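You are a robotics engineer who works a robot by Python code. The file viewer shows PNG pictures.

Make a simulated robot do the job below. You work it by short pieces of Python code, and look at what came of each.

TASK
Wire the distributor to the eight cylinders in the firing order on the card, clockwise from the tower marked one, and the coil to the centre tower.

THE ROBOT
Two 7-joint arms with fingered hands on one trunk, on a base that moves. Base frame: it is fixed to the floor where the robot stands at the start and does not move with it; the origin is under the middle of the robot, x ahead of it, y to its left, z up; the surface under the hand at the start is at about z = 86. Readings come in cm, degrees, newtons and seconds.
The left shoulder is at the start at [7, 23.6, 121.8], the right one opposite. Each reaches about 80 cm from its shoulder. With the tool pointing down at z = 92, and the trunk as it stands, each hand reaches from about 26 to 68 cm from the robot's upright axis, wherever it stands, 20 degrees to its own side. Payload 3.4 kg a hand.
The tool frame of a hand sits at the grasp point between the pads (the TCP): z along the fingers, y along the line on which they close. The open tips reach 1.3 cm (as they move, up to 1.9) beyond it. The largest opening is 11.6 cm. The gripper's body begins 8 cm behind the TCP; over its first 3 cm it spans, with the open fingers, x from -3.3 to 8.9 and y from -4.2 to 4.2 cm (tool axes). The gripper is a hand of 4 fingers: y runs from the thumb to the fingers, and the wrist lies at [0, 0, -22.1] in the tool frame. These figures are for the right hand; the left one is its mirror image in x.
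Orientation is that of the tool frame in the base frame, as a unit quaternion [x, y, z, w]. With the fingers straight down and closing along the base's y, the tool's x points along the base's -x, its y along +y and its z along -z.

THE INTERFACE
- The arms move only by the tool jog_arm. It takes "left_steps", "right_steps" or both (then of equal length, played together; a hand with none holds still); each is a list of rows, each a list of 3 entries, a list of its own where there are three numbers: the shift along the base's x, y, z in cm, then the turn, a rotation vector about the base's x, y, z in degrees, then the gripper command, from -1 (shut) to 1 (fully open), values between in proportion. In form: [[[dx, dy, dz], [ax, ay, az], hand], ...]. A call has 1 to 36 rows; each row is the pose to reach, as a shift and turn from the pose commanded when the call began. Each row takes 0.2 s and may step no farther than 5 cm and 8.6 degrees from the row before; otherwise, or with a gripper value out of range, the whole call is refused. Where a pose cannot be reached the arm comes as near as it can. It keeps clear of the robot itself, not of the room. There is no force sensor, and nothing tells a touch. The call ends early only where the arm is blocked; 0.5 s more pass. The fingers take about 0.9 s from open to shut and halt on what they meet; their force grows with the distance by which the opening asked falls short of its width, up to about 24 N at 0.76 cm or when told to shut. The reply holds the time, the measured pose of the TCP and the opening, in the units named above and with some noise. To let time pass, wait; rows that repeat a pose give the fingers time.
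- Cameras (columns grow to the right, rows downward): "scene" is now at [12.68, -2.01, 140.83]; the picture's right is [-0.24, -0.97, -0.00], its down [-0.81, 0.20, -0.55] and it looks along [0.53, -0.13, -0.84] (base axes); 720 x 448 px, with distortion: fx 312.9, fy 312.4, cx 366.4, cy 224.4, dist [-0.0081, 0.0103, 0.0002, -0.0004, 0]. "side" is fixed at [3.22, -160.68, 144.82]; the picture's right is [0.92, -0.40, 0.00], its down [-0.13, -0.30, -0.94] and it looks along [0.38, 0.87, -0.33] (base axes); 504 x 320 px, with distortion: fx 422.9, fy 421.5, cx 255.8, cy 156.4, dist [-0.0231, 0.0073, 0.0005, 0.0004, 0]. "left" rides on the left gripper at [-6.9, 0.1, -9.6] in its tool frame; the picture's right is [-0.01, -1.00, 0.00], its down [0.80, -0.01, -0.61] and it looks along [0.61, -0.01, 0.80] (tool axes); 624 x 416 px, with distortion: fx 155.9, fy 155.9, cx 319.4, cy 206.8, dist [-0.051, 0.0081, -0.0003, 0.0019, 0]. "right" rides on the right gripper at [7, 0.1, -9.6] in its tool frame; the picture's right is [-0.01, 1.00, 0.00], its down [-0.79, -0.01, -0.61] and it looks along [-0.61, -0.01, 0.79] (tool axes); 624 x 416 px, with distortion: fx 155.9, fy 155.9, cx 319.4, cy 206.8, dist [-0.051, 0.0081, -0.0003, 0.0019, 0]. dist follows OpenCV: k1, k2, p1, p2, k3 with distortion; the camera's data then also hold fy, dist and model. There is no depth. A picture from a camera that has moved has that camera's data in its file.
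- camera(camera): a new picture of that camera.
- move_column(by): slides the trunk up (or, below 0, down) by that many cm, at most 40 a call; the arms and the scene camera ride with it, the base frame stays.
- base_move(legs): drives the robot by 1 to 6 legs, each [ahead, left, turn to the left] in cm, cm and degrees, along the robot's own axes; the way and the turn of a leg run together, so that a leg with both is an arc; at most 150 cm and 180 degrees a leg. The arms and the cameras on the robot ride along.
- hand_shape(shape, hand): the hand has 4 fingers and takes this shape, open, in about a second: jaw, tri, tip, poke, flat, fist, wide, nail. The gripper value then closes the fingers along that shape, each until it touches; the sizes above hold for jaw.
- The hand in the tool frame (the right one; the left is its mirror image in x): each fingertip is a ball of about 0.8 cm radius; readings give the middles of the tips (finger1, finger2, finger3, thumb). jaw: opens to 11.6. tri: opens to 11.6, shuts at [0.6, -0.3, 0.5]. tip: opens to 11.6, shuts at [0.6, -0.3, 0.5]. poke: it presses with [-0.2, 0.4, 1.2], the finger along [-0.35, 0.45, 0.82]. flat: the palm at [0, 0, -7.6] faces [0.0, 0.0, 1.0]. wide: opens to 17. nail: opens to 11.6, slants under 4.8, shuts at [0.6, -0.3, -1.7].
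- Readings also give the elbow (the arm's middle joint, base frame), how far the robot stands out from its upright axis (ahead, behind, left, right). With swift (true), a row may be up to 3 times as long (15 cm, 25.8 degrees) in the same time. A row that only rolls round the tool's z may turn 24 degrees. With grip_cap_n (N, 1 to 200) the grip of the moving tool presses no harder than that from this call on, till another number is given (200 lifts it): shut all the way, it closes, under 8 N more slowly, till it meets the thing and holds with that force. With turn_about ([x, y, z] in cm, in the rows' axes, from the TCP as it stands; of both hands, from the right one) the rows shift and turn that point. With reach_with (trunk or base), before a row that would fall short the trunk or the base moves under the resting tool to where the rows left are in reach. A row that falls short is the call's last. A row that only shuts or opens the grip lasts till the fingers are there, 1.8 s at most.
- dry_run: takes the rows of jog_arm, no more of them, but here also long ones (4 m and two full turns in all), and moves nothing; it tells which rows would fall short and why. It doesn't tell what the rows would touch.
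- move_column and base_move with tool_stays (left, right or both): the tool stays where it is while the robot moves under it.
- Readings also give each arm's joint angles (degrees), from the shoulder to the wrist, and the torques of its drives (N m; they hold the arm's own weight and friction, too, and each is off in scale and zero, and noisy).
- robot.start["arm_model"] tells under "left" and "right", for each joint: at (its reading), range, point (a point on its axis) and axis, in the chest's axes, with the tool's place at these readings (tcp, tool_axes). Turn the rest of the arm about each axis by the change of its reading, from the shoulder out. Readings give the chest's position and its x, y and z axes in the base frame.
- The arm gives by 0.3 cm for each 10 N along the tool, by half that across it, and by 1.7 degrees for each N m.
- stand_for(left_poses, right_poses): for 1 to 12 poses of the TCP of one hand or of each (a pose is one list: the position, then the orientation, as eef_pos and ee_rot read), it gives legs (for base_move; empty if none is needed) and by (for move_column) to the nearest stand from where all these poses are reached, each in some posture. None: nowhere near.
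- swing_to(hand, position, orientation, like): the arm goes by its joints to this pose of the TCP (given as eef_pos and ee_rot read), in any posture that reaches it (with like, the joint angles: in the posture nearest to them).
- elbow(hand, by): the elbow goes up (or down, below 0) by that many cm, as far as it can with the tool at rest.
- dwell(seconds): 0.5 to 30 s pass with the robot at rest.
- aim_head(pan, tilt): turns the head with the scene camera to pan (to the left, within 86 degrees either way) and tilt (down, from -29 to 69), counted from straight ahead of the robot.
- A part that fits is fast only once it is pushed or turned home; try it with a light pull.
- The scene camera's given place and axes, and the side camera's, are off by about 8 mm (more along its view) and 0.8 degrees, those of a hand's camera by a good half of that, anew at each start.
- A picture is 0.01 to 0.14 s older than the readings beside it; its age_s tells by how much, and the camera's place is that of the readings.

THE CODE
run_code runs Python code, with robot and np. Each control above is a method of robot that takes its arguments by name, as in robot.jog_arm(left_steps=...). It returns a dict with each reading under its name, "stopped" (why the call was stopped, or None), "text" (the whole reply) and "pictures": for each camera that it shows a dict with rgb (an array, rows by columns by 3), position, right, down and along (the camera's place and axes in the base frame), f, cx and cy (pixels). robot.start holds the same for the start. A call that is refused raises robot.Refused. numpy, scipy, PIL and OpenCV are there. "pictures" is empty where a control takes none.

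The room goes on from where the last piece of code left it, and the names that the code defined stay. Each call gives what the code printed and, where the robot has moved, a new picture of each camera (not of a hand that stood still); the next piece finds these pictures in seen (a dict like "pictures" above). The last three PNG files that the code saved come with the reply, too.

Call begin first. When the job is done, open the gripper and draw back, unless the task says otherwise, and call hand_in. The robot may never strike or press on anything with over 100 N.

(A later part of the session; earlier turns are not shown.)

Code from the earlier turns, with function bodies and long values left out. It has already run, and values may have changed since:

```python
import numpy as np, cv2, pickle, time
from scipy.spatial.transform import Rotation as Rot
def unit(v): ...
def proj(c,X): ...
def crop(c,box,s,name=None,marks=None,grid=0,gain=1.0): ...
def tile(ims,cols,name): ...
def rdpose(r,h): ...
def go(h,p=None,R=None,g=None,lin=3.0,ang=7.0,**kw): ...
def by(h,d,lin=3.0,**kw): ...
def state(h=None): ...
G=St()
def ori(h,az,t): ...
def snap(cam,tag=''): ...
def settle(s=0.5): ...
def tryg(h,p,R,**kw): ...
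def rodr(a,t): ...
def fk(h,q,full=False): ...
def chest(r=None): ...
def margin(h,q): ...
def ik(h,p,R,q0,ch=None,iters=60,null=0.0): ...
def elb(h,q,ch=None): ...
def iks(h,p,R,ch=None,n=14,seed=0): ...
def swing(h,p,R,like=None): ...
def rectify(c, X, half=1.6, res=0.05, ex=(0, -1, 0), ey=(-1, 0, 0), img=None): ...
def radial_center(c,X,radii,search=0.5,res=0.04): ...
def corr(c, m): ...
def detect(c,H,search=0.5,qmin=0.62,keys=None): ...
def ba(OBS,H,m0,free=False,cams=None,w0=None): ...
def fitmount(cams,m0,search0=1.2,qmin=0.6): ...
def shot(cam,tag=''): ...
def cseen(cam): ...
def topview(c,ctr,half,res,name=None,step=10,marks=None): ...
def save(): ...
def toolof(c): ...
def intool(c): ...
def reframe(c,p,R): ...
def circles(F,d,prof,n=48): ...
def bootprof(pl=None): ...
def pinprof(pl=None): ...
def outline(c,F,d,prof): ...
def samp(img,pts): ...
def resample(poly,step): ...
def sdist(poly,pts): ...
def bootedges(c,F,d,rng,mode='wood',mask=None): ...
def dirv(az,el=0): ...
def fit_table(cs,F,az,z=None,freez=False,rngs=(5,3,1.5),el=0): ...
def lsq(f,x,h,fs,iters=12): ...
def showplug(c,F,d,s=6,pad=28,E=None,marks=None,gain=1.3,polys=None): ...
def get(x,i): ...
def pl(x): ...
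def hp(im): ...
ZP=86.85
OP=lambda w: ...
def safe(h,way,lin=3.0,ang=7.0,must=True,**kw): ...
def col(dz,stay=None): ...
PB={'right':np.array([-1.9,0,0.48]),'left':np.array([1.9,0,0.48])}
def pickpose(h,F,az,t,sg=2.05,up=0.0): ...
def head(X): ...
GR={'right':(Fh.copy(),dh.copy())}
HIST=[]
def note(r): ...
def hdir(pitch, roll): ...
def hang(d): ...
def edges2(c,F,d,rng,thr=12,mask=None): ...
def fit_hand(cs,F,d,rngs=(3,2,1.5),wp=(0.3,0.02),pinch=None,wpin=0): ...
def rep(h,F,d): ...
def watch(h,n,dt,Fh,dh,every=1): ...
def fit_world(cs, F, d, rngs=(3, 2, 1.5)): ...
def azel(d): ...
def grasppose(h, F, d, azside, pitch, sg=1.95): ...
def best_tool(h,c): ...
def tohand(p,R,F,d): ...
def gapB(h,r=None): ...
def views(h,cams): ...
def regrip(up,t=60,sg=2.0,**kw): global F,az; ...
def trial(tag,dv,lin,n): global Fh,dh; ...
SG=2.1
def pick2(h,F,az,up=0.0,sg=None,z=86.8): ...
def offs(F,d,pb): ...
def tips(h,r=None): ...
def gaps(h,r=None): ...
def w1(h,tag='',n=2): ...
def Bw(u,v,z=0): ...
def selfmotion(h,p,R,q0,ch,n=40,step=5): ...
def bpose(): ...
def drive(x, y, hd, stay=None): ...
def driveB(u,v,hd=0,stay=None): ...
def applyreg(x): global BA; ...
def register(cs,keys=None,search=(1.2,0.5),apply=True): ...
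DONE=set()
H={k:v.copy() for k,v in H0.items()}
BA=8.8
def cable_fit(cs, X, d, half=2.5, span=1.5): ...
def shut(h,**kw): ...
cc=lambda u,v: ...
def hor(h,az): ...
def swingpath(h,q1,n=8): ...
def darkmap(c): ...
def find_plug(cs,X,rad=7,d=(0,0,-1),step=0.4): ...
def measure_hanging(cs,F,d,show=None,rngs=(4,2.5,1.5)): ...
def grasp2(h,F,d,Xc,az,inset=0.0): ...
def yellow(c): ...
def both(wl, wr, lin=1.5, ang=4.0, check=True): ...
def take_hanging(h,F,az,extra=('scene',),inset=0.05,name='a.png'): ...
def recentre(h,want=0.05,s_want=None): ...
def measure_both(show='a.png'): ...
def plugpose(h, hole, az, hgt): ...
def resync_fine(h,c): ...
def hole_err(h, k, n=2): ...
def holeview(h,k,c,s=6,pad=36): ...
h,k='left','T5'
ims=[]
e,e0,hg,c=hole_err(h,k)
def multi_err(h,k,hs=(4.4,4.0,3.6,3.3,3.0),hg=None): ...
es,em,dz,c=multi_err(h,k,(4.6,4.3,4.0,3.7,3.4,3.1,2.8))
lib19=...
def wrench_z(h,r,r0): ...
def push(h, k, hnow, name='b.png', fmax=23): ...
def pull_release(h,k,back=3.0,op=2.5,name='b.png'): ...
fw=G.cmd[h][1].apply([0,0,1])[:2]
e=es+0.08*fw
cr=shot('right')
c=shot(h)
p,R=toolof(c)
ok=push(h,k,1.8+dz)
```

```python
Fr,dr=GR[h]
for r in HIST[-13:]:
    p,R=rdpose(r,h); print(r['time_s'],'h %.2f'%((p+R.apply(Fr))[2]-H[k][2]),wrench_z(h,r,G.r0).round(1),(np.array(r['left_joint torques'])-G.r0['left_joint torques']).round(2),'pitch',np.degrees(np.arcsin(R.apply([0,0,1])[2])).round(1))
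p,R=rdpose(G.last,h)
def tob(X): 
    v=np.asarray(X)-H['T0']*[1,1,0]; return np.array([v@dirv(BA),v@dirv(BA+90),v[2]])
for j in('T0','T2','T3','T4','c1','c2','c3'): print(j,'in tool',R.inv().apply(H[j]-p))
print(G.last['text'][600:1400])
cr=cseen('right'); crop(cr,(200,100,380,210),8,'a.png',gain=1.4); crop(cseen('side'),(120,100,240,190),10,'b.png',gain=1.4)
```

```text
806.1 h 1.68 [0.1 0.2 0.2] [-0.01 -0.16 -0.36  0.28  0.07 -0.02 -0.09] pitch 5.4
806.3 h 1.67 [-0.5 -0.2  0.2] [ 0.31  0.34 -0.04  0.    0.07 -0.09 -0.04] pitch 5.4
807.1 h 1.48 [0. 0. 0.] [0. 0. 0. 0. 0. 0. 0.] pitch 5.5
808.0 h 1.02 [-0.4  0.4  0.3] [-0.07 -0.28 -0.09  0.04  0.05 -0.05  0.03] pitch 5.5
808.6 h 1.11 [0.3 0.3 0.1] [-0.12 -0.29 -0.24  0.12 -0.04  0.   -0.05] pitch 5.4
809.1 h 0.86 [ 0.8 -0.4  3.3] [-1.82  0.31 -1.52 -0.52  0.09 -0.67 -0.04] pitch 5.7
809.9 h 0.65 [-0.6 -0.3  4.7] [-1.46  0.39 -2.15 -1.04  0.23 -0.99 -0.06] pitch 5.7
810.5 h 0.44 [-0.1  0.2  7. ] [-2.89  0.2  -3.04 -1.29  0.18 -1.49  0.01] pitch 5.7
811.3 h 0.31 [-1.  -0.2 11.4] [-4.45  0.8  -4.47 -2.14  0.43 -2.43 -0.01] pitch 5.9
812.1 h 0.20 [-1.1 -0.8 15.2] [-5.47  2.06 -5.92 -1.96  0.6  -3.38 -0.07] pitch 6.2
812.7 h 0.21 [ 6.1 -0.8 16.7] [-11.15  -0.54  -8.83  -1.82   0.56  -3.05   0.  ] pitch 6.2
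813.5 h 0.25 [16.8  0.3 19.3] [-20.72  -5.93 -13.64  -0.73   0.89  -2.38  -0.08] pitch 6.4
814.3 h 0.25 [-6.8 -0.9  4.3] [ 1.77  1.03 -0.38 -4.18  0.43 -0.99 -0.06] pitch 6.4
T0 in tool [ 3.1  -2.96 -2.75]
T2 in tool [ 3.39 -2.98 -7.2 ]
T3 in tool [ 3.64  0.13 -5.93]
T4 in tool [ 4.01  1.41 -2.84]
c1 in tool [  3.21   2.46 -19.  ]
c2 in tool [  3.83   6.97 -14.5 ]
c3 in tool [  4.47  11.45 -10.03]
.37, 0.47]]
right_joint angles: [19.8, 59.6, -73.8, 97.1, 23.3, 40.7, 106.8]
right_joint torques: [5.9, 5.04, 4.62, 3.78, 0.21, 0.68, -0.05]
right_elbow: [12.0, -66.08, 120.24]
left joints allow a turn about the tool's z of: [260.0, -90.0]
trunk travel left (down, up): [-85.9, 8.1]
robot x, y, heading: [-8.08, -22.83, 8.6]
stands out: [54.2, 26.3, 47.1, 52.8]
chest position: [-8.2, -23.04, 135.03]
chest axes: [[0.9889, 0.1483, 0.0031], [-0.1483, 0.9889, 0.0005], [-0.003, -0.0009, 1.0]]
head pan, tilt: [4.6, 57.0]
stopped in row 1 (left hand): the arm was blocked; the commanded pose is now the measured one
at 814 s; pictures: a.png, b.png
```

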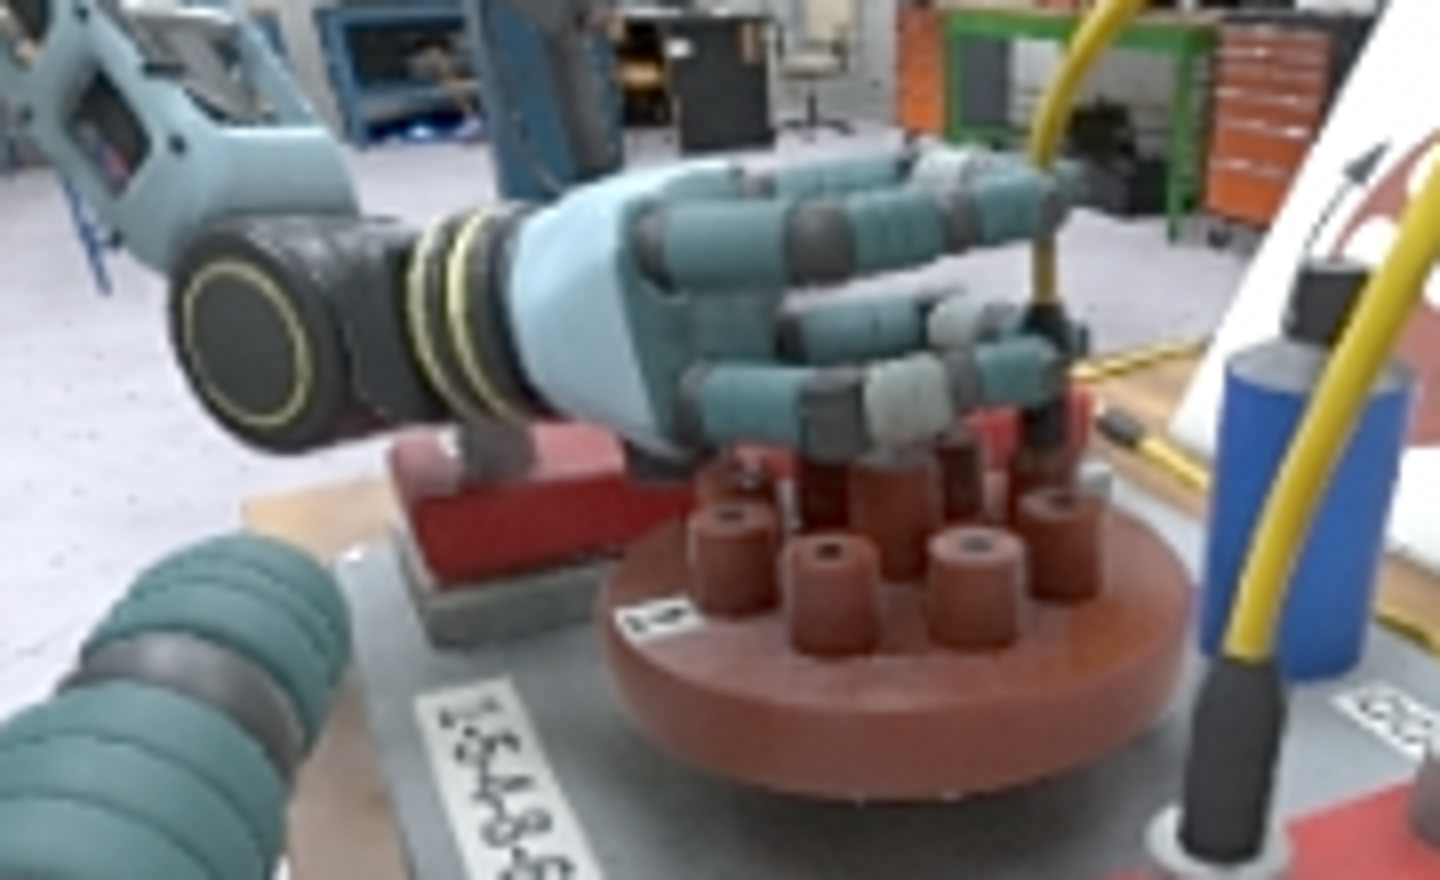

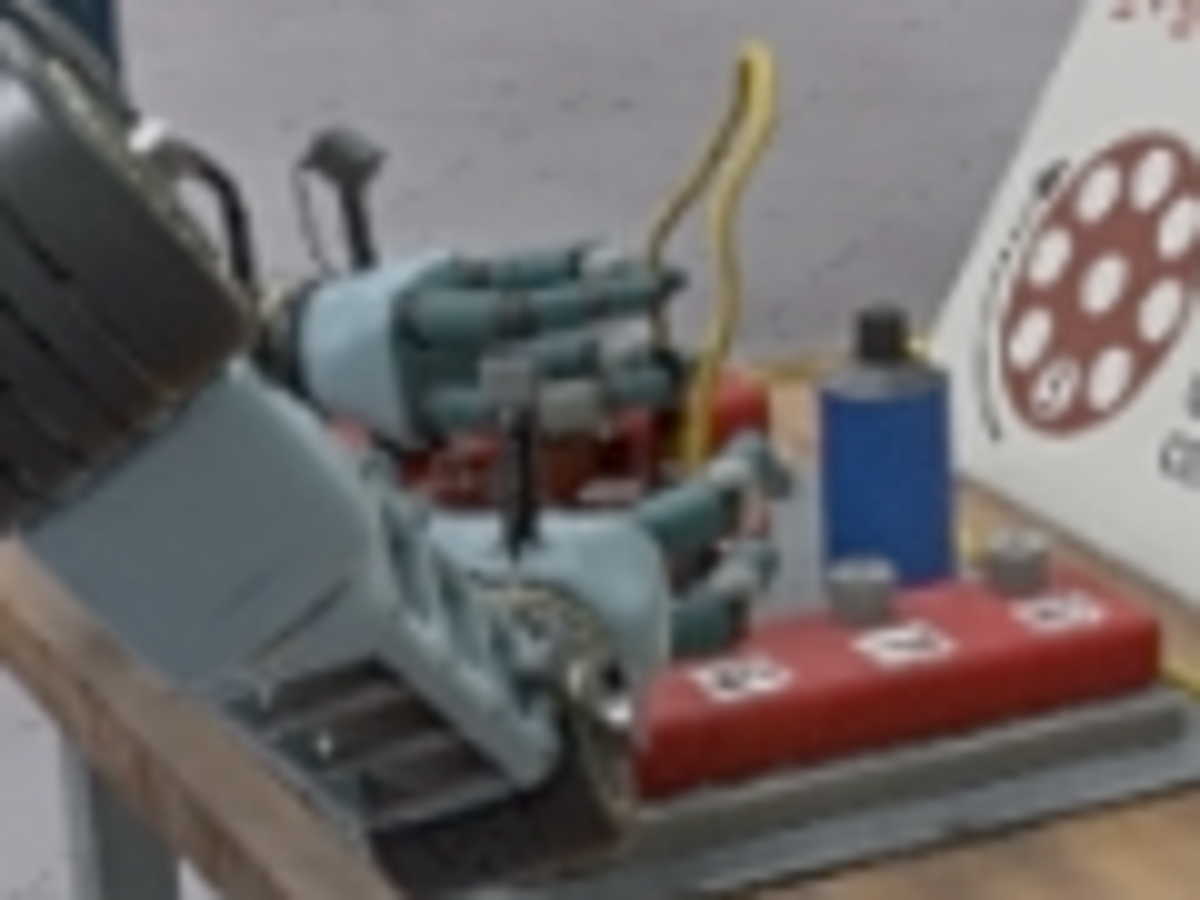

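```python
def extra_torque(h,r,r0):
    # shoulder/elbow torque not explained by the force that the wrist feels
    q=r[h+'_joint angles']; pp,T,pts,axs=fk(h,q,True); J=np.cross(axs,pp-pts)/100; dt=np.array(r[h+'_joint torques'])-np.array(r0[h+'_joint torques'])
    f=-chest(r)[1].T@wrench_z(h,r,r0); return float(np.abs(dt[:4]).max()),float(np.abs(dt-J@f).max())
for r in HIST[-7:]: print(np.round(extra_torque(h,r,G.r0),1),end=' ')
p,R=best_tool(h,shot(h)); G.cmd[h]=(p,R); B=p+R.apply(PB[h]); pitch=np.degrees(np.arcsin(R.apply([0,0,1])[2]))
fw=unit(R.apply([0,0,1])*[1,1,0]); Q=Rot.from_rotvec(np.radians(pitch+1)*np.cross([0,0,1],fw)); R2=Q*R
print('new pitch',np.degrees(np.arcsin(R2.apply([0,0,1])[2])))
go(h,B-R2.apply(PB[h]),R2,ang=1.0); settle(); print(wrench_z(h,G.last,G.r0).round(1),extra_torque(h,G.last,G.r0))
ims=[w1(h,'levelled')]; c=shot(h); p,R=best_tool(h,c); GR[h]=(np.array([4.08,-0.02,0.45]),hdir(89,-1.4)); print('h',(p+R.apply(GR[h][0]))[2]-H[k][2])
ims.append(crop(shot('right'),(290,120,370,200),5,gain=1.4)); tile(ims,2,'a.png')
```

```text
[2.2 0.5] [3.  0.4] [4.5 0.5] [5.9 0.9] [11.2  2.1] [20.7  6.9] [4.2 2.1] new pitch -0.9999999999999972
[-4.1 -1.7  6.9] (2.34, 0.27978983115660294)
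levelled 817.1 off -0.11 s 2.08 y -0.05 pitch 88.5 roll -3.2 tip [ 5.32 -0.24  0.46] (2.45, 1.82) 0.04
h 0.23798423306666905
at 817 s; pictures: scene, right, left, side, a.png
```

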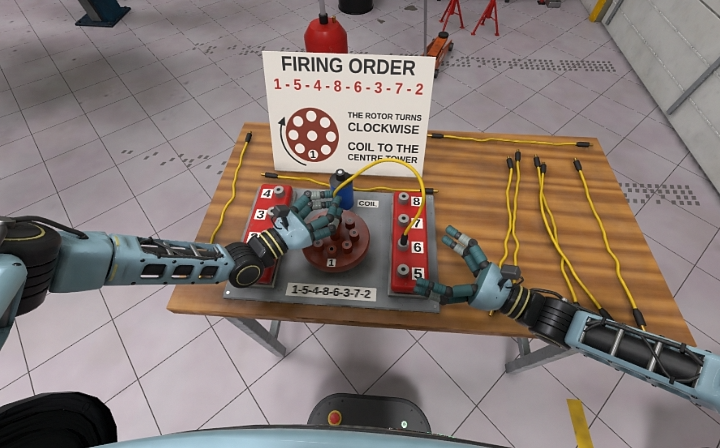

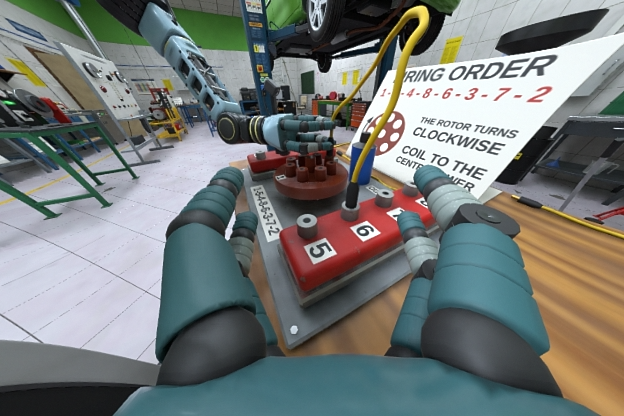

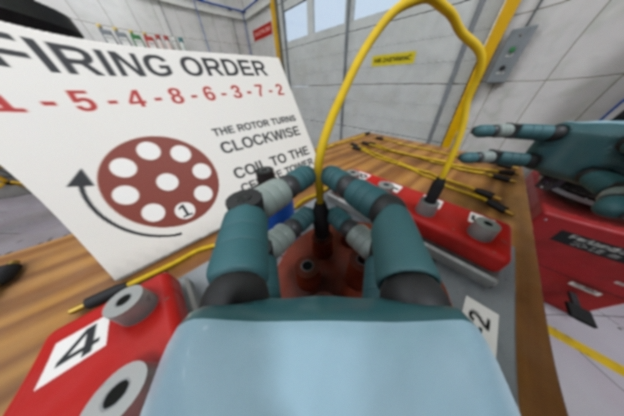

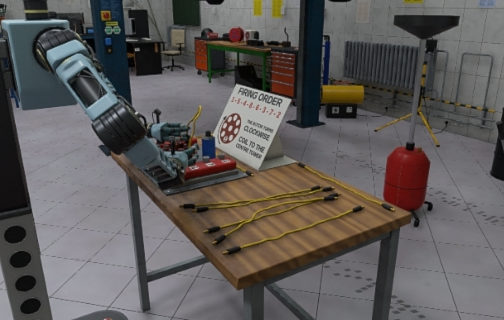

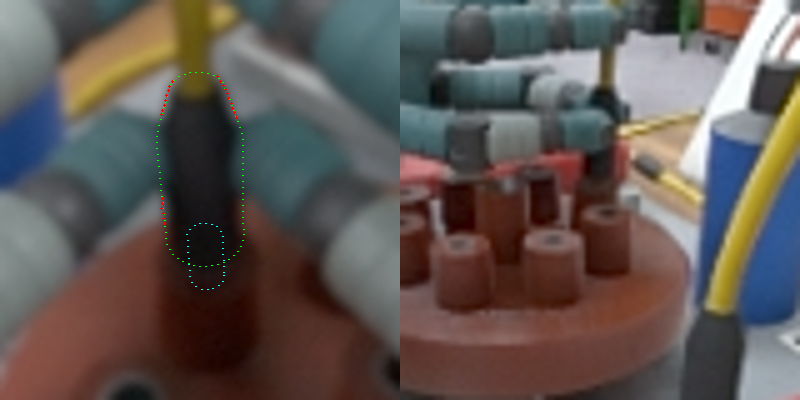

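```python
src=r'''
def extra_torque(h,r,r0):
    q=r[h+'_joint angles']; pp,T,pts,axs=fk(h,q,True); J=np.cross(axs,pp-pts)/100; dt=np.array(r[h+'_joint torques'])-np.array(r0[h+'_joint torques'])
    f=-chest(r)[1].T@wrench_z(h,r,r0); return float(np.abs(dt[:4]).max()),float(np.abs(dt-J@f).max())
def push(h,k,hnow,name='b.png',fmax=22,start=None):
    p0,R=G.cmd[h]; Fr,dr=GR[h]; sh=np.zeros(3); at=lambda x: p0+sh+[0,0,x-hnow]; ims=[]; log=[]; seated=False; G.at=at
    if start is None: go(h,at(1.9),lin=0.5); go(h,at(1.6),lin=0.15); G.r0=G.last
    r0=G.r0; fp=0; click=False
    for x in [1.3,1.05,0.8,0.5,0.2,-0.05,-0.2,-0.32,-0.44,-0.56,-0.68,-0.8,-0.92,-1.04,-1.16,-1.28]:
        if start is not None and x>start: continue
        go(h,at(x),lin=0.15); c=shot(h); p,Rt=best_tool(h,c); hg=(p+Rt.apply(Fr))[2]-H[k][2]; f=wrench_z(h,G.last,r0); tq=extra_torque(h,G.last,r0)
        log.append('%.2f:h%.2f F%s'%(x,hg,f.round(0).astype(int).tolist()))
        if x in(1.05,0.2): ims.append(holeview(h,k,c,5,30))
        if tq[0]>11.5 or tq[1]>1.8:
            print(' | '.join(log)); print('OTHER CONTACT',tq); go(h,at(x+0.5),lin=0.3); return False
        if (x>=0.8 and f[2]>7.5) or (x>=0.2 and f[2]>13):
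            print(' | '.join(log)); print('MISS'); ims.append(holeview(h,k,c,5,30)); go(h,at(2.2),lin=0.3); tile(ims,6,name); return False
        if x<=0.5: sh[:2]+=np.clip(f[:2]*0.012,-0.06,0.06)*(np.abs(f[:2])>1.5)
        if fp>10 and f[2]<fp-0.5: click=True
        fp=f[2]
        if x<=-0.4 and hg<0.1 and f[2]>(15.5 if click else 19): seated=True; break
        if f[2]>fmax: break
    print(' | '.join(log),'click',click); ims.append(holeview(h,k,c,5,30)); tile(ims,6,name); G.ims=ims; G.xs=x
    return seated
'''
open('lib19.py','a').write(src); exec(src)
ok=push(h,k,0.05,start=-0.05); print(ok)
if ok: print(pull_release(h,k))
```

```text
-0.05:h0.23 F[-5, -2, 9] | -0.20:h0.27 F[-4, -2, 11] | -0.32:h0.26 F[-4, -1, 13] | -0.44:h0.10 F[-3, -1, 16] | -0.56:h0.16 F[-2, -1, 19] | -0.68:h-0.14 F[-2, 0, 16] click True
True
pull -0.25:h-0.20 F6.0 | -0.10:h-0.15 F2.9 | 0.03:h-0.08 F0.1 | 0.15:h-0.07 F-2.9 | 0.27:h-0.03 F-8.3
seated plug minus socket [ 0.17 -0.2  -0.22] [-76. -89.]
True
at 825 s; pictures: scene, right, left, side, b.png
```

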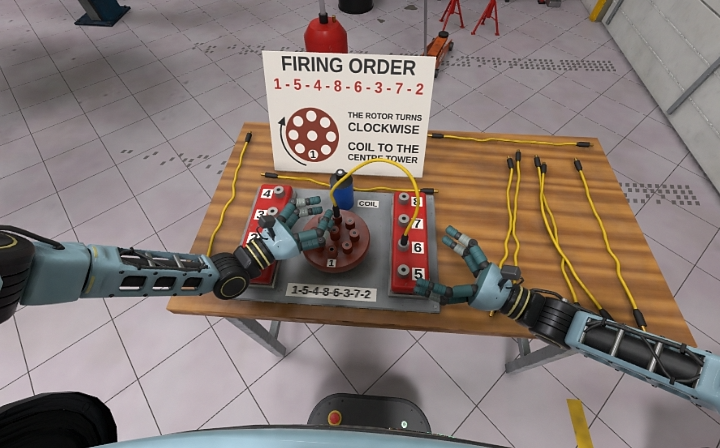

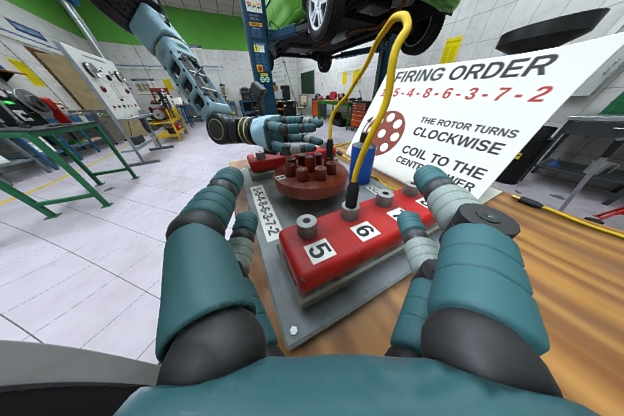

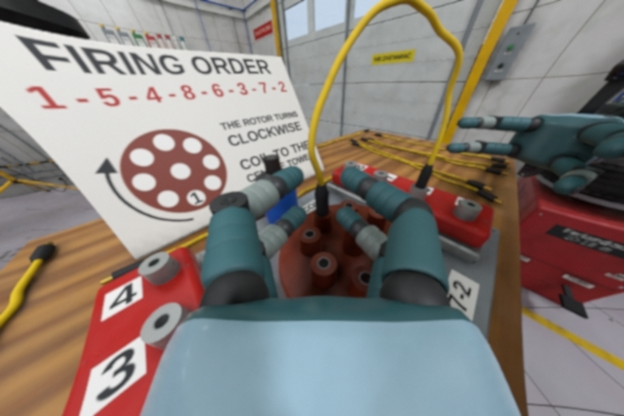

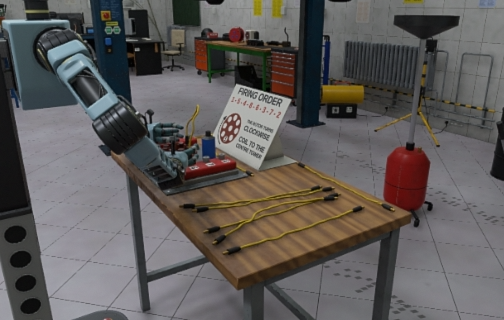

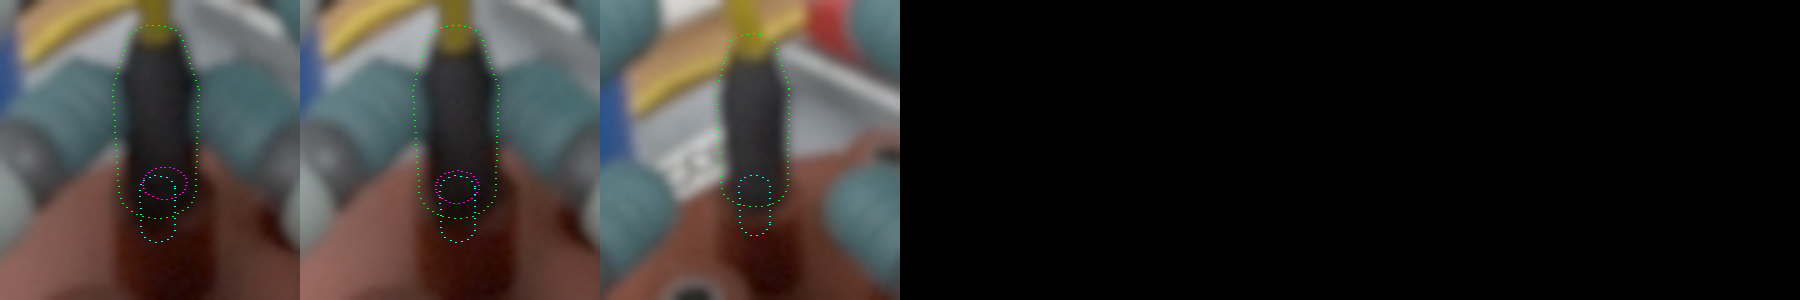

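```python
def tob(X): 
    v=np.asarray(X,float)-H['T0']*[1,1,0]; return np.array([v@dirv(BA),v@dirv(BA+90),v[2]])
p,R=G.cmd['left']; pr,Rr=G.cmd['right']
both([(p-R.apply([0,0,1])+[0,0,4],None,None),(Bw(-10,8,122),hor('left',-55),OP(5))],[(pr+[0,0,4],None,None),(Bw(-8,-28,120),hor('right',62),OP(4))],lin=2.5)
col(4,'both')
driveB(-42,-45)
R=ori('right',BA,0); p=Bw(0,-58,114); q,e=ik('right',p,R,[105,55,-90,100,-85,100,-55],null=0); print(q,e); print(swingpath('right',q).round())
swing('right',p,R,like=q); head(Bw(12,-45,87)); settle(); state()
cs=shot('scene'); topview(cs,np.array([60,-50,86.8]),(32,35),0.07,'a.png',step=5)
```

```text
resync left [ 0.36  0.03 -0.33]
[ 91.83  43.34 -97.26 113.54 -91.12  83.96 -19.9 ] 6.921174098644528e-05
[[ 46. -68. 120.]
 [ 43. -64. 122.]
 [ 39. -61. 123.]
 [ 36. -59. 122.]
 [ 34. -59. 120.]
 [ 34. -59. 117.]
 [ 36. -60. 114.]
 [ 41. -61. 113.]
 [ 47. -63. 114.]]
left p [ 38.86 -32.32 121.63] dcmd [-0.09  0.41 -0.04] dang [-0.11 -0.04  0.11] open 4.98 jaw J [76.4, 100.3, -117.9, 132.8, 33.7, 33.8, 113.1] elb [0.2, -5.58, 138.58]
right p [ 47.15 -62.78 114.05] dcmd [0.1  0.11 0.05] dang [-0.11 -0.12 -0.08] open 4.02 jaw J [89.1, 43.5, -94.5, 113.9, -92.8, 85.6, -19.4] elb [38.4, -92.11, 138.76]
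t 836.6 base [3.56, -56.49, 8.8] chest [3.97, -56.46, 139.33]
at 837 s; pictures: scene, right, left, side, a.png
```

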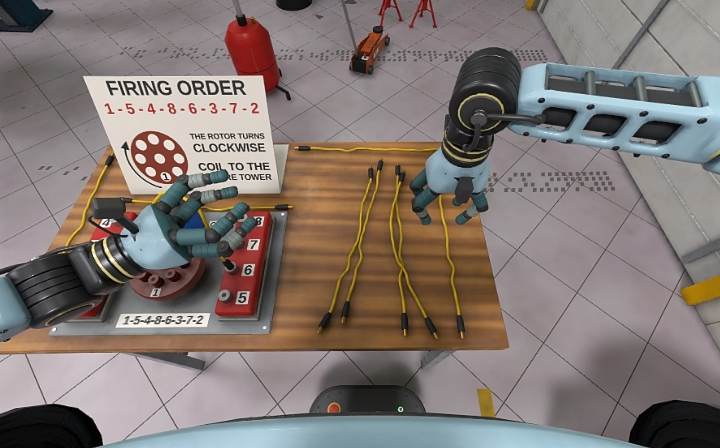

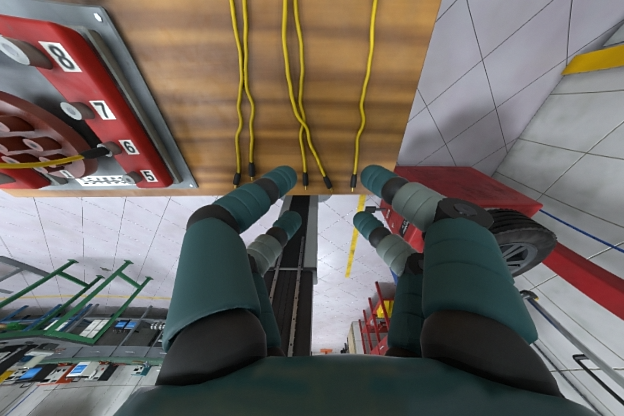

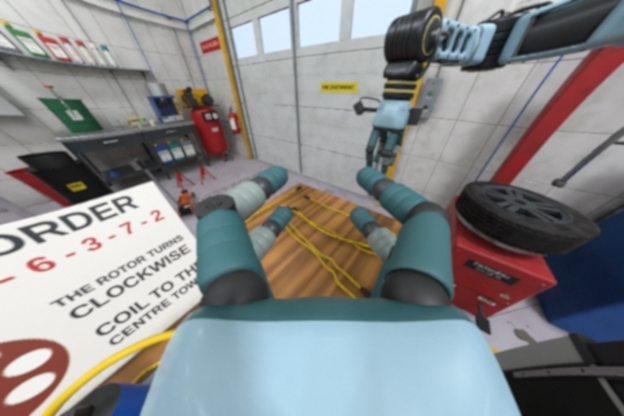

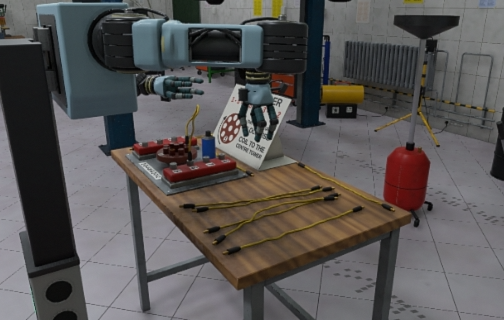

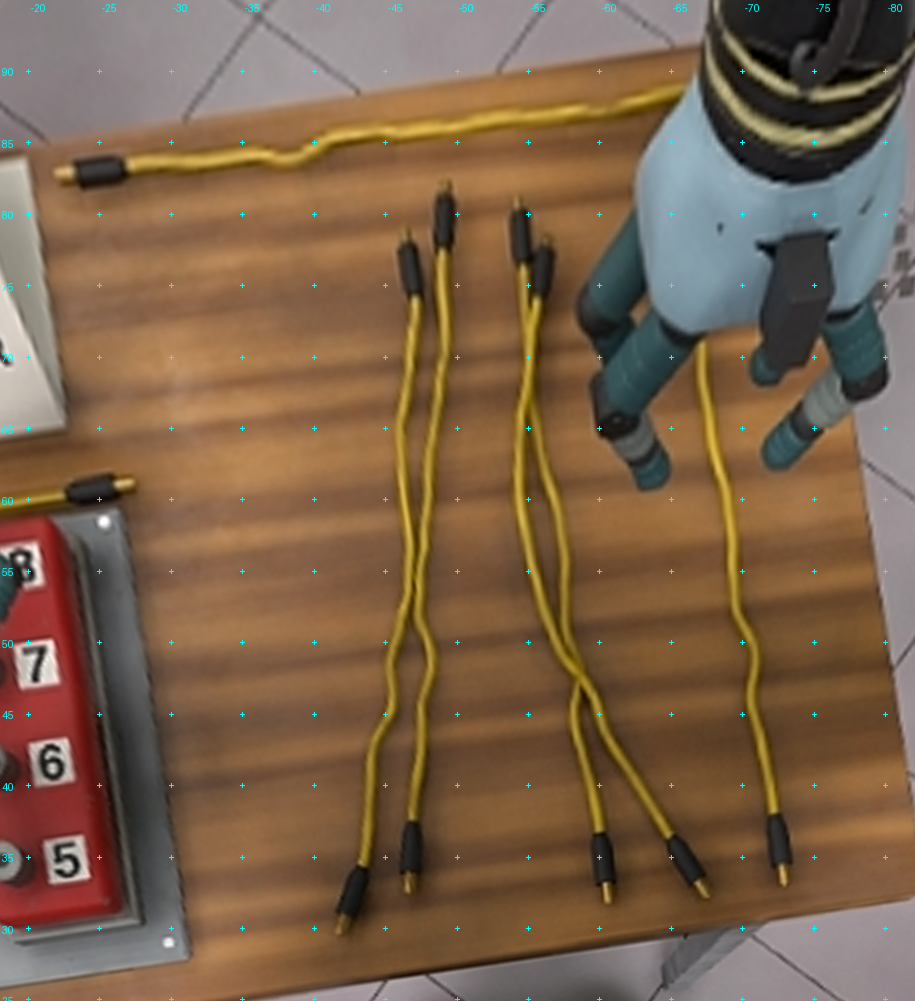

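```python
src=r'''
def shut(h,**kw):
    go(h,g=-1,**kw)
    for i in range(5):
        t=tips(h); settle()
        if np.abs(tips(h)-t).max()<0.2 and max(gaps(h))<2.8: break
    return gaps(h)
def table_grasp(h,F,az,op=2.8,z=86.87,name='a.png',via=None):
    F=np.array([F[0],F[1],ZP]); p,R=pick2(h,F,az,up=4); safe(h,[(p+[0,0,6],R,OP(op)),(p,R,None)],lin=2.5); settle()
    c=shot(h); F,az,el,E,q=fit_table([c],F,az,rngs=(7,4,2,1.5)); print('plug',F,round(az,1),q); ims=[showplug(c,F,dirv(az),5,30,E=E[0])]
    if q[0]<40 or q[1]>0.25: tile(ims,1,name); raise RuntimeError('poor plug fit')
    p,R=pick2(h,F,az,up=1.0,z=z); go(h,p,R,lin=1); c=shot(h); pt,Rt=best_tool(h,c); F2,az2,el,E,q=fit_table([c],F,az,rngs=(2.5,1.5))
    e=pt-p; p,R=pick2(h,(F+F2)/2,az2,z=z); go(h,p-e*[0.8,0.8,0.6],R,lin=0.5); settle()
    c=shot(h); pt,Rt=best_tool(h,c); GR[h]=tohand(pt,Rt,F2,dirv(az2)); print('table',rep(h,*GR[h])); ims.append(w1(h,'open').resize((300,300)))
    print(shut(h),tips(h).ravel()); ims.append(w1(h,'shut').resize((300,300)))
    g=gaps(h)
    if not(2.15<g[0]<2.7 and 1.45<g[1]<2.15): tile(ims,4,name); raise RuntimeError('grip not as expected')
    by(h,[0,0,3],lin=0.7); ims.append(w1(h,'lifted').resize((300,300))); tile(ims,4,name)
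'''
open('lib20.py','w').write(src); exec(src)
F,az,el,E,q=fit_table([cs],[34.3,-72.7],186,rngs=(3,2,1.5)); print(F,az,q)
table_grasp('right',F,az); state('right')
```

```text
[ 34.51 -72.7   86.85] 188.651279961421 (44, 0.15)
plug [ 34.4  -72.92  86.85] 188.7 (78, 0.08)
table off 0.08 s 2.17 y -0.19 pitch -90.0 roll -0.1 tip [-5.42 -0.2   0.56]
open 842.8 off 0.17 s 2.09 y -0.08 pitch -93.3 roll -0.2 tip [-5.35 -0.09  0.45] (4.42, 4.28) 0.06
(2.4, 1.84) [ 1.92  0.89  0.57 -1.94  1.24  0.4  -1.84 -1.16  0.43  1.75 -0.95  0.65]
shut 845.1 off 0.30 s 2.14 y 0.01 pitch -94.3 roll -1.4 tip [-5.4  -0.08  0.52] (2.4, 1.84) 0.05
lifted 846.6 off 0.32 s 2.11 y -0.00 pitch -94.7 roll -1.1 tip [-5.37 -0.07  0.51] (2.4, 1.84) 0.05
right p [ 38.39 -72.17  90.36] dcmd [0.01 0.14 0.05] dang [-0.11 -0.12  0.13] open 0.04 jaw J [64.9, 53.9, -115.0, 114.4, -127.6, 58.1, -14.9] elb [33.47, -96.51, 129.77]
t 846.6 base [3.56, -56.49, 8.8] chest [3.96, -56.54, 138.99]
at 847 s; pictures: scene, right, side, a.png
```

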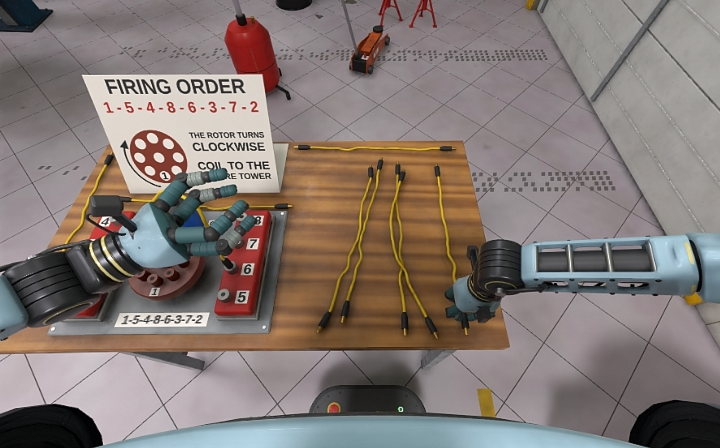

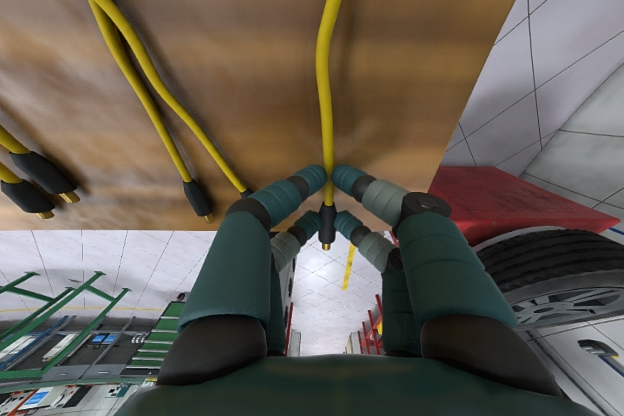

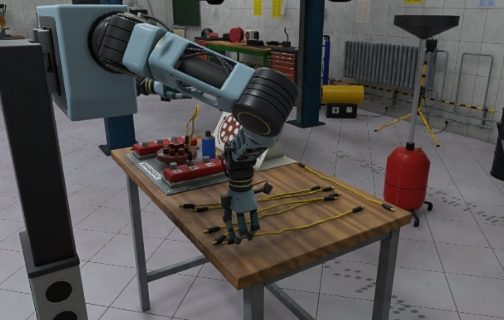

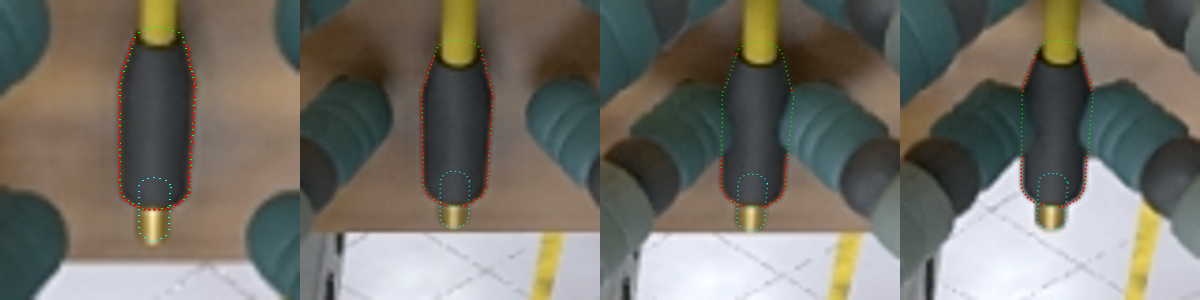

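```python
ch=(chest()[0]*[1,1,0]+[0,0,142.5],chest()[1])
for z in(112,128):
    p=Bw(3,-53,z); R=hor('right',45)
    qs=selfmotion('right',p,R,[70,55,-110,100,-90,-35,-90],ch,n=10,step=7)
    for q in sorted(qs,key=lambda q:q[0])[::2]: print(z,q.round(),elb('right',q,ch).round())
safe('right',[(Bw(2,-64,100),ori('right',BA+20,10),None),(Bw(4,-58,108),ori('right',BA+42,35),None)],lin=1.5,ang=4); state('right'); w1('right').save('a.png')
```

```text
112 [   2.   51.  -49.  110. -134.  -19. -101.] [ 20. -98. 124.]
112 [  11.   55.  -60.  110. -120.  -24. -111.] [ 22. -99. 126.]
112 [  22.   58.  -74.  110. -110.  -29. -117.] [ 25. -99. 127.]
112 [  34.   59.  -88.  110. -103.  -35. -120.] [ 27. -99. 129.]
112 [  46.   58. -102.  110.  -97.  -40. -121.] [ 29. -98. 131.]
112 [  58.   56. -116.  110.  -92.  -47. -122.] [ 31. -98. 132.]
112 [  69.   52. -129.  110.  -86.  -54. -122.] [ 34. -96. 134.]
112 [  79.   45. -143.  110.  -79.  -63. -120.] [ 37. -94. 136.]
112 [  88.   34. -156.  110.  -71.  -74. -117.] [ 39. -89. 139.]
112 [  93.   19. -168.  110.  -61.  -87. -111.] [ 41. -83. 141.]
112 [  95.    5. -177.  110.  -50.  -97. -104.] [ 42. -77. 142.]
128 [  10.   67.  -41.  137.  -46.  -13. -171.] [  22. -102.  131.]
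128 [  21.   71.  -53.  137.  -56.  -17. -158.] [  24. -103.  133.]
128 [  34.   73.  -67.  137.  -60.  -21. -151.] [  25. -103.  135.]
128 [  48.   74.  -81.  137.  -62.  -24. -146.] [  26. -103.  136.]
128 [  61.   75.  -95.  137.  -64.  -27. -143.] [  27. -103.  138.]
128 [  75.   74. -109.  137.  -65.  -30. -140.] [  28. -102.  139.]
128 [  88.   72. -123.  137.  -65.  -33. -137.] [  29. -102.  141.]
128 [ 101.   68. -137.  137.  -66.  -38. -133.] [  30. -101.  143.]
128 [ 113.   61. -150.  137.  -65.  -46. -128.] [  32. -100.  146.]
128 [ 123.   48. -162.  137.  -63.  -57. -120.] [ 34. -96. 151.]
128 [ 128.   34. -169.  137.  -59.  -69. -113.] [ 36. -90. 155.]
right p [ 50.97 -62.22 108.05] dcmd [-0.03  0.06  0.05] dang [-0.07 -0.26  0.21] open 0.04 jaw J [80.7, 62.0, -105.7, 124.7, -128.2, 42.4, -55.0] elb [32.25, -99.16, 136.08]
t 851.1 base [3.56, -56.49, 8.8] chest [3.89, -56.48, 138.93]
 851.1 off 0.45 s 2.16 y 0.01 pitch -95.8 roll -1.1 tip [-5.43 -0.06  0.57] (2.34, 1.84) 0.06
at 851 s; pictures: scene, right, side, a.png
```

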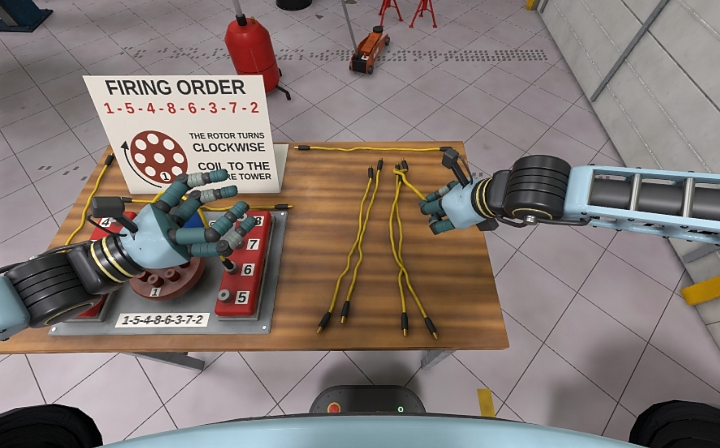

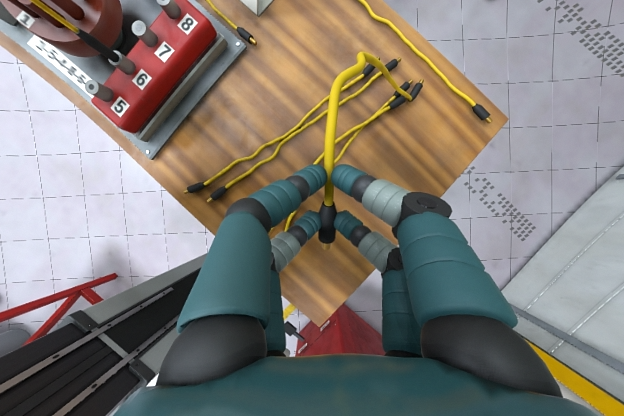

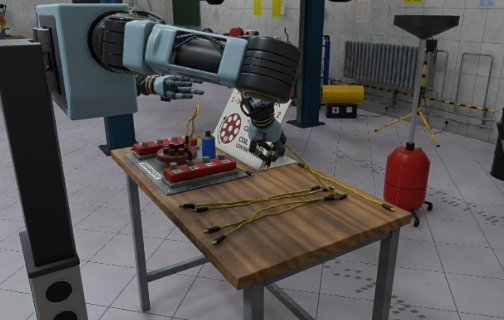

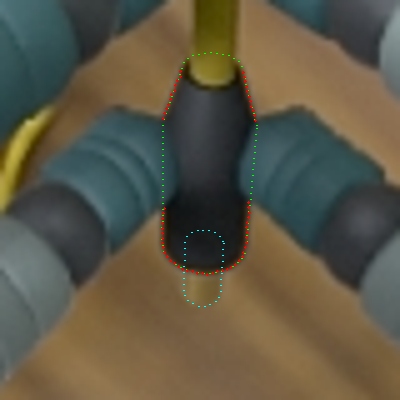

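```python
p=Bw(4,-55,120); R=hor('right',55); q,e=ik('right',p,R,[70,62,-115,120,-95,-35,-100]); print(q.round(),e); print(swingpath('right',q,6).round())
t0=G.last['time_s']; swing('right',p,R,like=q); print('took',G.last['time_s']-t0); state('right'); w1('right')
safe('right',[(Bw(3,-54,127),None,None)],lin=1.5); col(3,'both'); settle(); state(); w1('right').save('a.png')
```

```text
[  79.   72. -117.  123. -109.  -29.  -95.] 0.0009598615481909098
[[ 51. -62. 108.]
 [ 50. -60. 109.]
 [ 49. -58. 110.]
 [ 49. -57. 112.]
 [ 49. -57. 115.]
 [ 50. -58. 117.]
 [ 51. -59. 120.]]
took 2.3999999999999773
right p [ 50.61 -59.2  120.03] dcmd [0.07 0.11 0.03] dang [-0.14 -0.09  0.43] open 0.02 jaw J [73.6, 72.9, -111.4, 123.4, -110.8, -27.2, -95.5] elb [27.84, -102.49, 134.93]
t 853.5 base [3.56, -56.49, 8.8] chest [3.99, -56.57, 139.18]
 853.5 off 0.74 s 2.21 y -0.01 pitch -98.1 roll -0.9 tip [-5.52 -0.07  0.71] (2.23, 1.76) 0.1
left p [ 38.87 -32.37 121.64] dcmd [-0.08  0.36 -0.03] dang [-0.07  0.03  0.07] open 4.98 jaw J [75.4, 95.7, -121.9, 128.7, 38.1, 37.1, 106.1] elb [2.25, -4.75, 140.66]
right p [ 49.43 -58.35 127.08] dcmd [0.03 0.13 0.08] dang [0.14 0.09 0.07] open 0.02 jaw J [77.4, 76.8, -109.1, 130.9, -103.0, -21.6, -100.1] elb [26.65, -103.3, 139.1]
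t 857.5 base [3.56, -56.49, 8.8] chest [3.92, -56.41, 141.97]
 857.5 off 0.51 s 2.20 y -0.01 pitch -91.0 roll -0.6 tip [-5.46 -0.04  0.93] (2.28, 1.76) 0.07
at 858 s; pictures: scene, right, side, a.png
```

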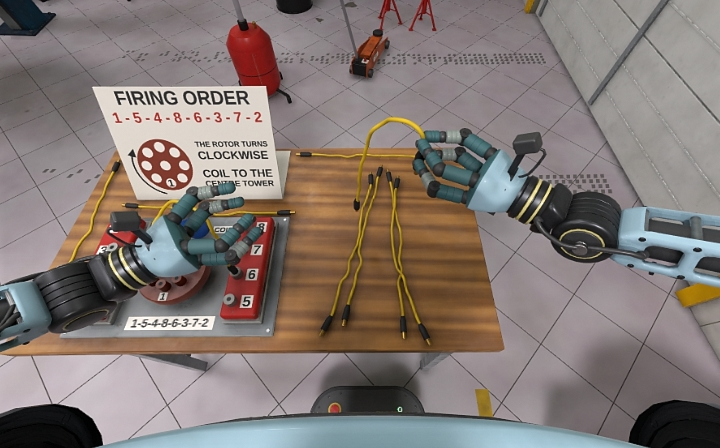

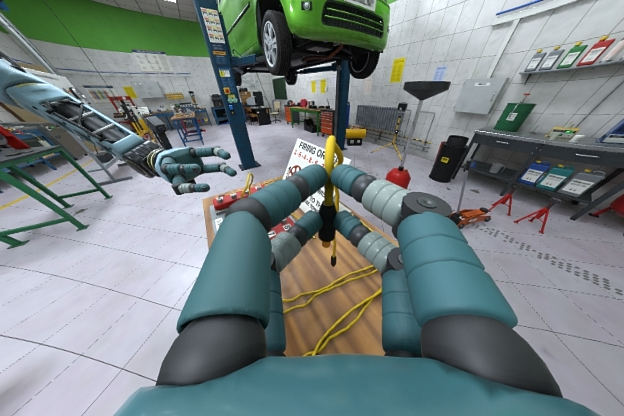

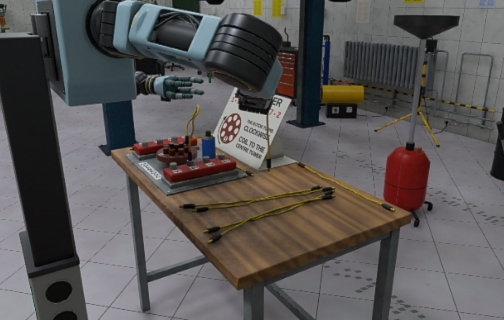

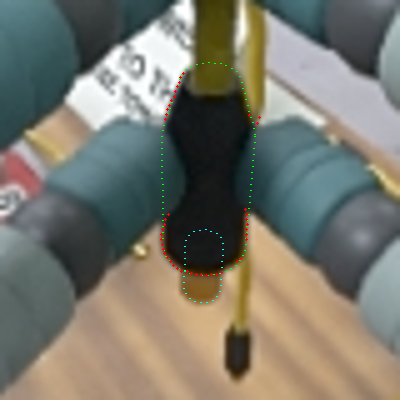

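```python
src=r'''
def centre_shut(h,want=0.0,tol=0.06):
    x=PB[h][0]; os_=[]
    for i in range(4):
        cs=[intool(shot(h)) for j in range(2)]; F,d,E,q=fit_hand(cs,*GR[h],rngs=(3,1.5)); GR[h]=(F,d); o=offs(F,d,PB[h])
        e=np.array([np.sign(x)*(o[1]-SG),o[2],o[0]-want]); print('  open',rep(h,F,d),q)
        if abs(e[2])<tol and abs(e[1])<0.1 and abs(e[0])<0.15: break
        if np.abs(e).max()>0.9: raise RuntimeError('plug not where expected')
        by(h,G.cmd[h][1].apply(e*0.85),lin=0.5); GR[h]=(F-e*0.85,d)
    print(shut(h),tips(h).ravel()); return w1(h,'shut')
def take_hanging(h,F,az,extra=('scene',),want=0.0,name='a.png',rad=4):
    R=hor(h,az); z=R.apply([0,0,1]); side=R.apply([0,1,0]); d=np.array([0,0,-1.])
    p0=F+[0,0,SG+1.9]
    safe(h,[(p0-7*z+2.5*side*(1 if h=='right' else -1)+[0,0,1],R,OP(7))],lin=2); settle(1.0)
    cs=[shot(h)]+[shot(k) for k in extra]
    F,s=find_plug(cs,F,rad=rad,step=0.3); F,d,Xc=measure_hanging(cs,F,d)
    p,R=grasp2(h,F,d,Xc,az,0); safe(h,[(p-R.apply([0,0,2.5]),R,OP(5))],lin=1.5); settle()
    cs.append(shot(h)); F,d,Xc=measure_hanging(cs,F,d,None,(2.5,1.5))
    ims=[showplug(c,F,d,5,30,marks=[proj(c,Xc)]) for c in cs]; tile(ims,5,name)
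    p,R=grasp2(h,F,d,Xc,az,-want); safe(h,[(p,R,OP(3.2))],lin=0.8); settle()
    c=shot(h); pt,Rt=best_tool(h,c); GR[h]=tohand(pt,Rt,F,d); print('  pred',rep(h,*GR[h]),'cable',Rt.inv().apply(Xc-pt))
    ims.append(centre_shut(h,want).resize((300,300))); tile(ims,5,name)
def locate_hanging(X,cams=('left','right','scene'),rad=8):
    cs=[shot(k) for k in cams]; F,s=find_plug(cs,np.asarray(X,float),rad=rad,step=0.4); print('hanging at',F,tob(F),round(s,1)); return F
'''
open('lib20.py','a').write(src); exec(src)
F=locate_hanging(Bw(12,-44,97),('right','scene','side'))
p=Bw(0,-33,112); R=hor('left',-45); q,e=ik('left',p,R,[60,55,-110,105,80,45,70]); print(q.round(),e,swingpath('left',q,4).round().tolist())
swing('left',p,R,like=q); state('left')
take_hanging('left',F,-45,want=-0.1); state()
```

```text
hanging at [ 57.56 -46.82  95.4 ] [ 12.85 -43.73  95.4 ] -6.0
[  54.   66. -115.  115.   80.   46.   62.] 0.0001539439823692046 [[39.0, -32.0, 122.0], [40.0, -33.0, 120.0], [41.0, -35.0, 118.0], [42.0, -36.0, 115.0], [43.0, -38.0, 112.0]]
left p [ 43.21 -38.28 112.03] dcmd [-0.01 -0.09  0.03] dang [-0.05 -0.15 -0.05] open 5.0 jaw J [51.4, 67.3, -111.5, 115.7, 77.7, 45.7, 63.0] elb [12.77, -6.68, 133.16]
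t 864.0 base [3.56, -56.49, 8.8] chest [4.0, -56.49, 141.88]
plug [ 57.16 -47.74  95.55] [-40.2 -87.3] ([45, 19], 0.19) cable off [ 0.75 -0.62  0.11] [0.61 0.56]
plug [ 57.24 -47.77  95.52] [-32.7 -84.4] ([44, 18, 2], 0.2) cable off [ 1.3  -0.74  0.01] [0.53 0.55 0.66]
  pred off -0.09 s 1.97 y -0.09 pitch 67.9 roll 2.7 tip [5.01 0.07 1.65] cable [-2.14 -0.1   0.34]
  open off 0.05 s 2.21 y 0.12 pitch 76.8 roll 1.7 tip [5.35 0.22 1.34] ([55, 47], 0.35)
  open off -0.13 s 2.10 y 0.07 pitch 75.0 roll 1.3 tip [5.26 0.15 1.25] ([56, 56], 0.21)
(2.46, 0.96) [-1.91  0.79  0.65  1.92  1.1   0.43  1.89 -1.36  0.38 -1.82 -0.17  0.44]
shut 877.6 off 0.11 s 2.61 y -0.10 pitch 78.5 roll -5.2 tip [ 5.74 -0.46  1.37] (2.46, 0.96) 0.13
left p [ 57.43 -47.76  99.31] dcmd [ 0.04 -0.08 -0.1 ] dang [-0.09  0.05 -0.17] open 0.01 jaw J [50.7, 30.0, -103.9, 75.5, 94.7, 25.4, 63.6] elb [24.12, -18.34, 125.47]
right p [ 49.42 -58.45 127.05] dcmd [0.02 0.03 0.05] dang [0.07 0.04 0.  ] open 0.02 jaw J [76.4, 77.1, -108.1, 131.2, -103.1, -21.4, -100.3] elb [26.32, -103.24, 138.99]
t 877.6 base [3.56, -56.49, 8.8] chest [4.17, -56.63, 141.99]
at 878 s; pictures: scene, right, left, side, a.png
```

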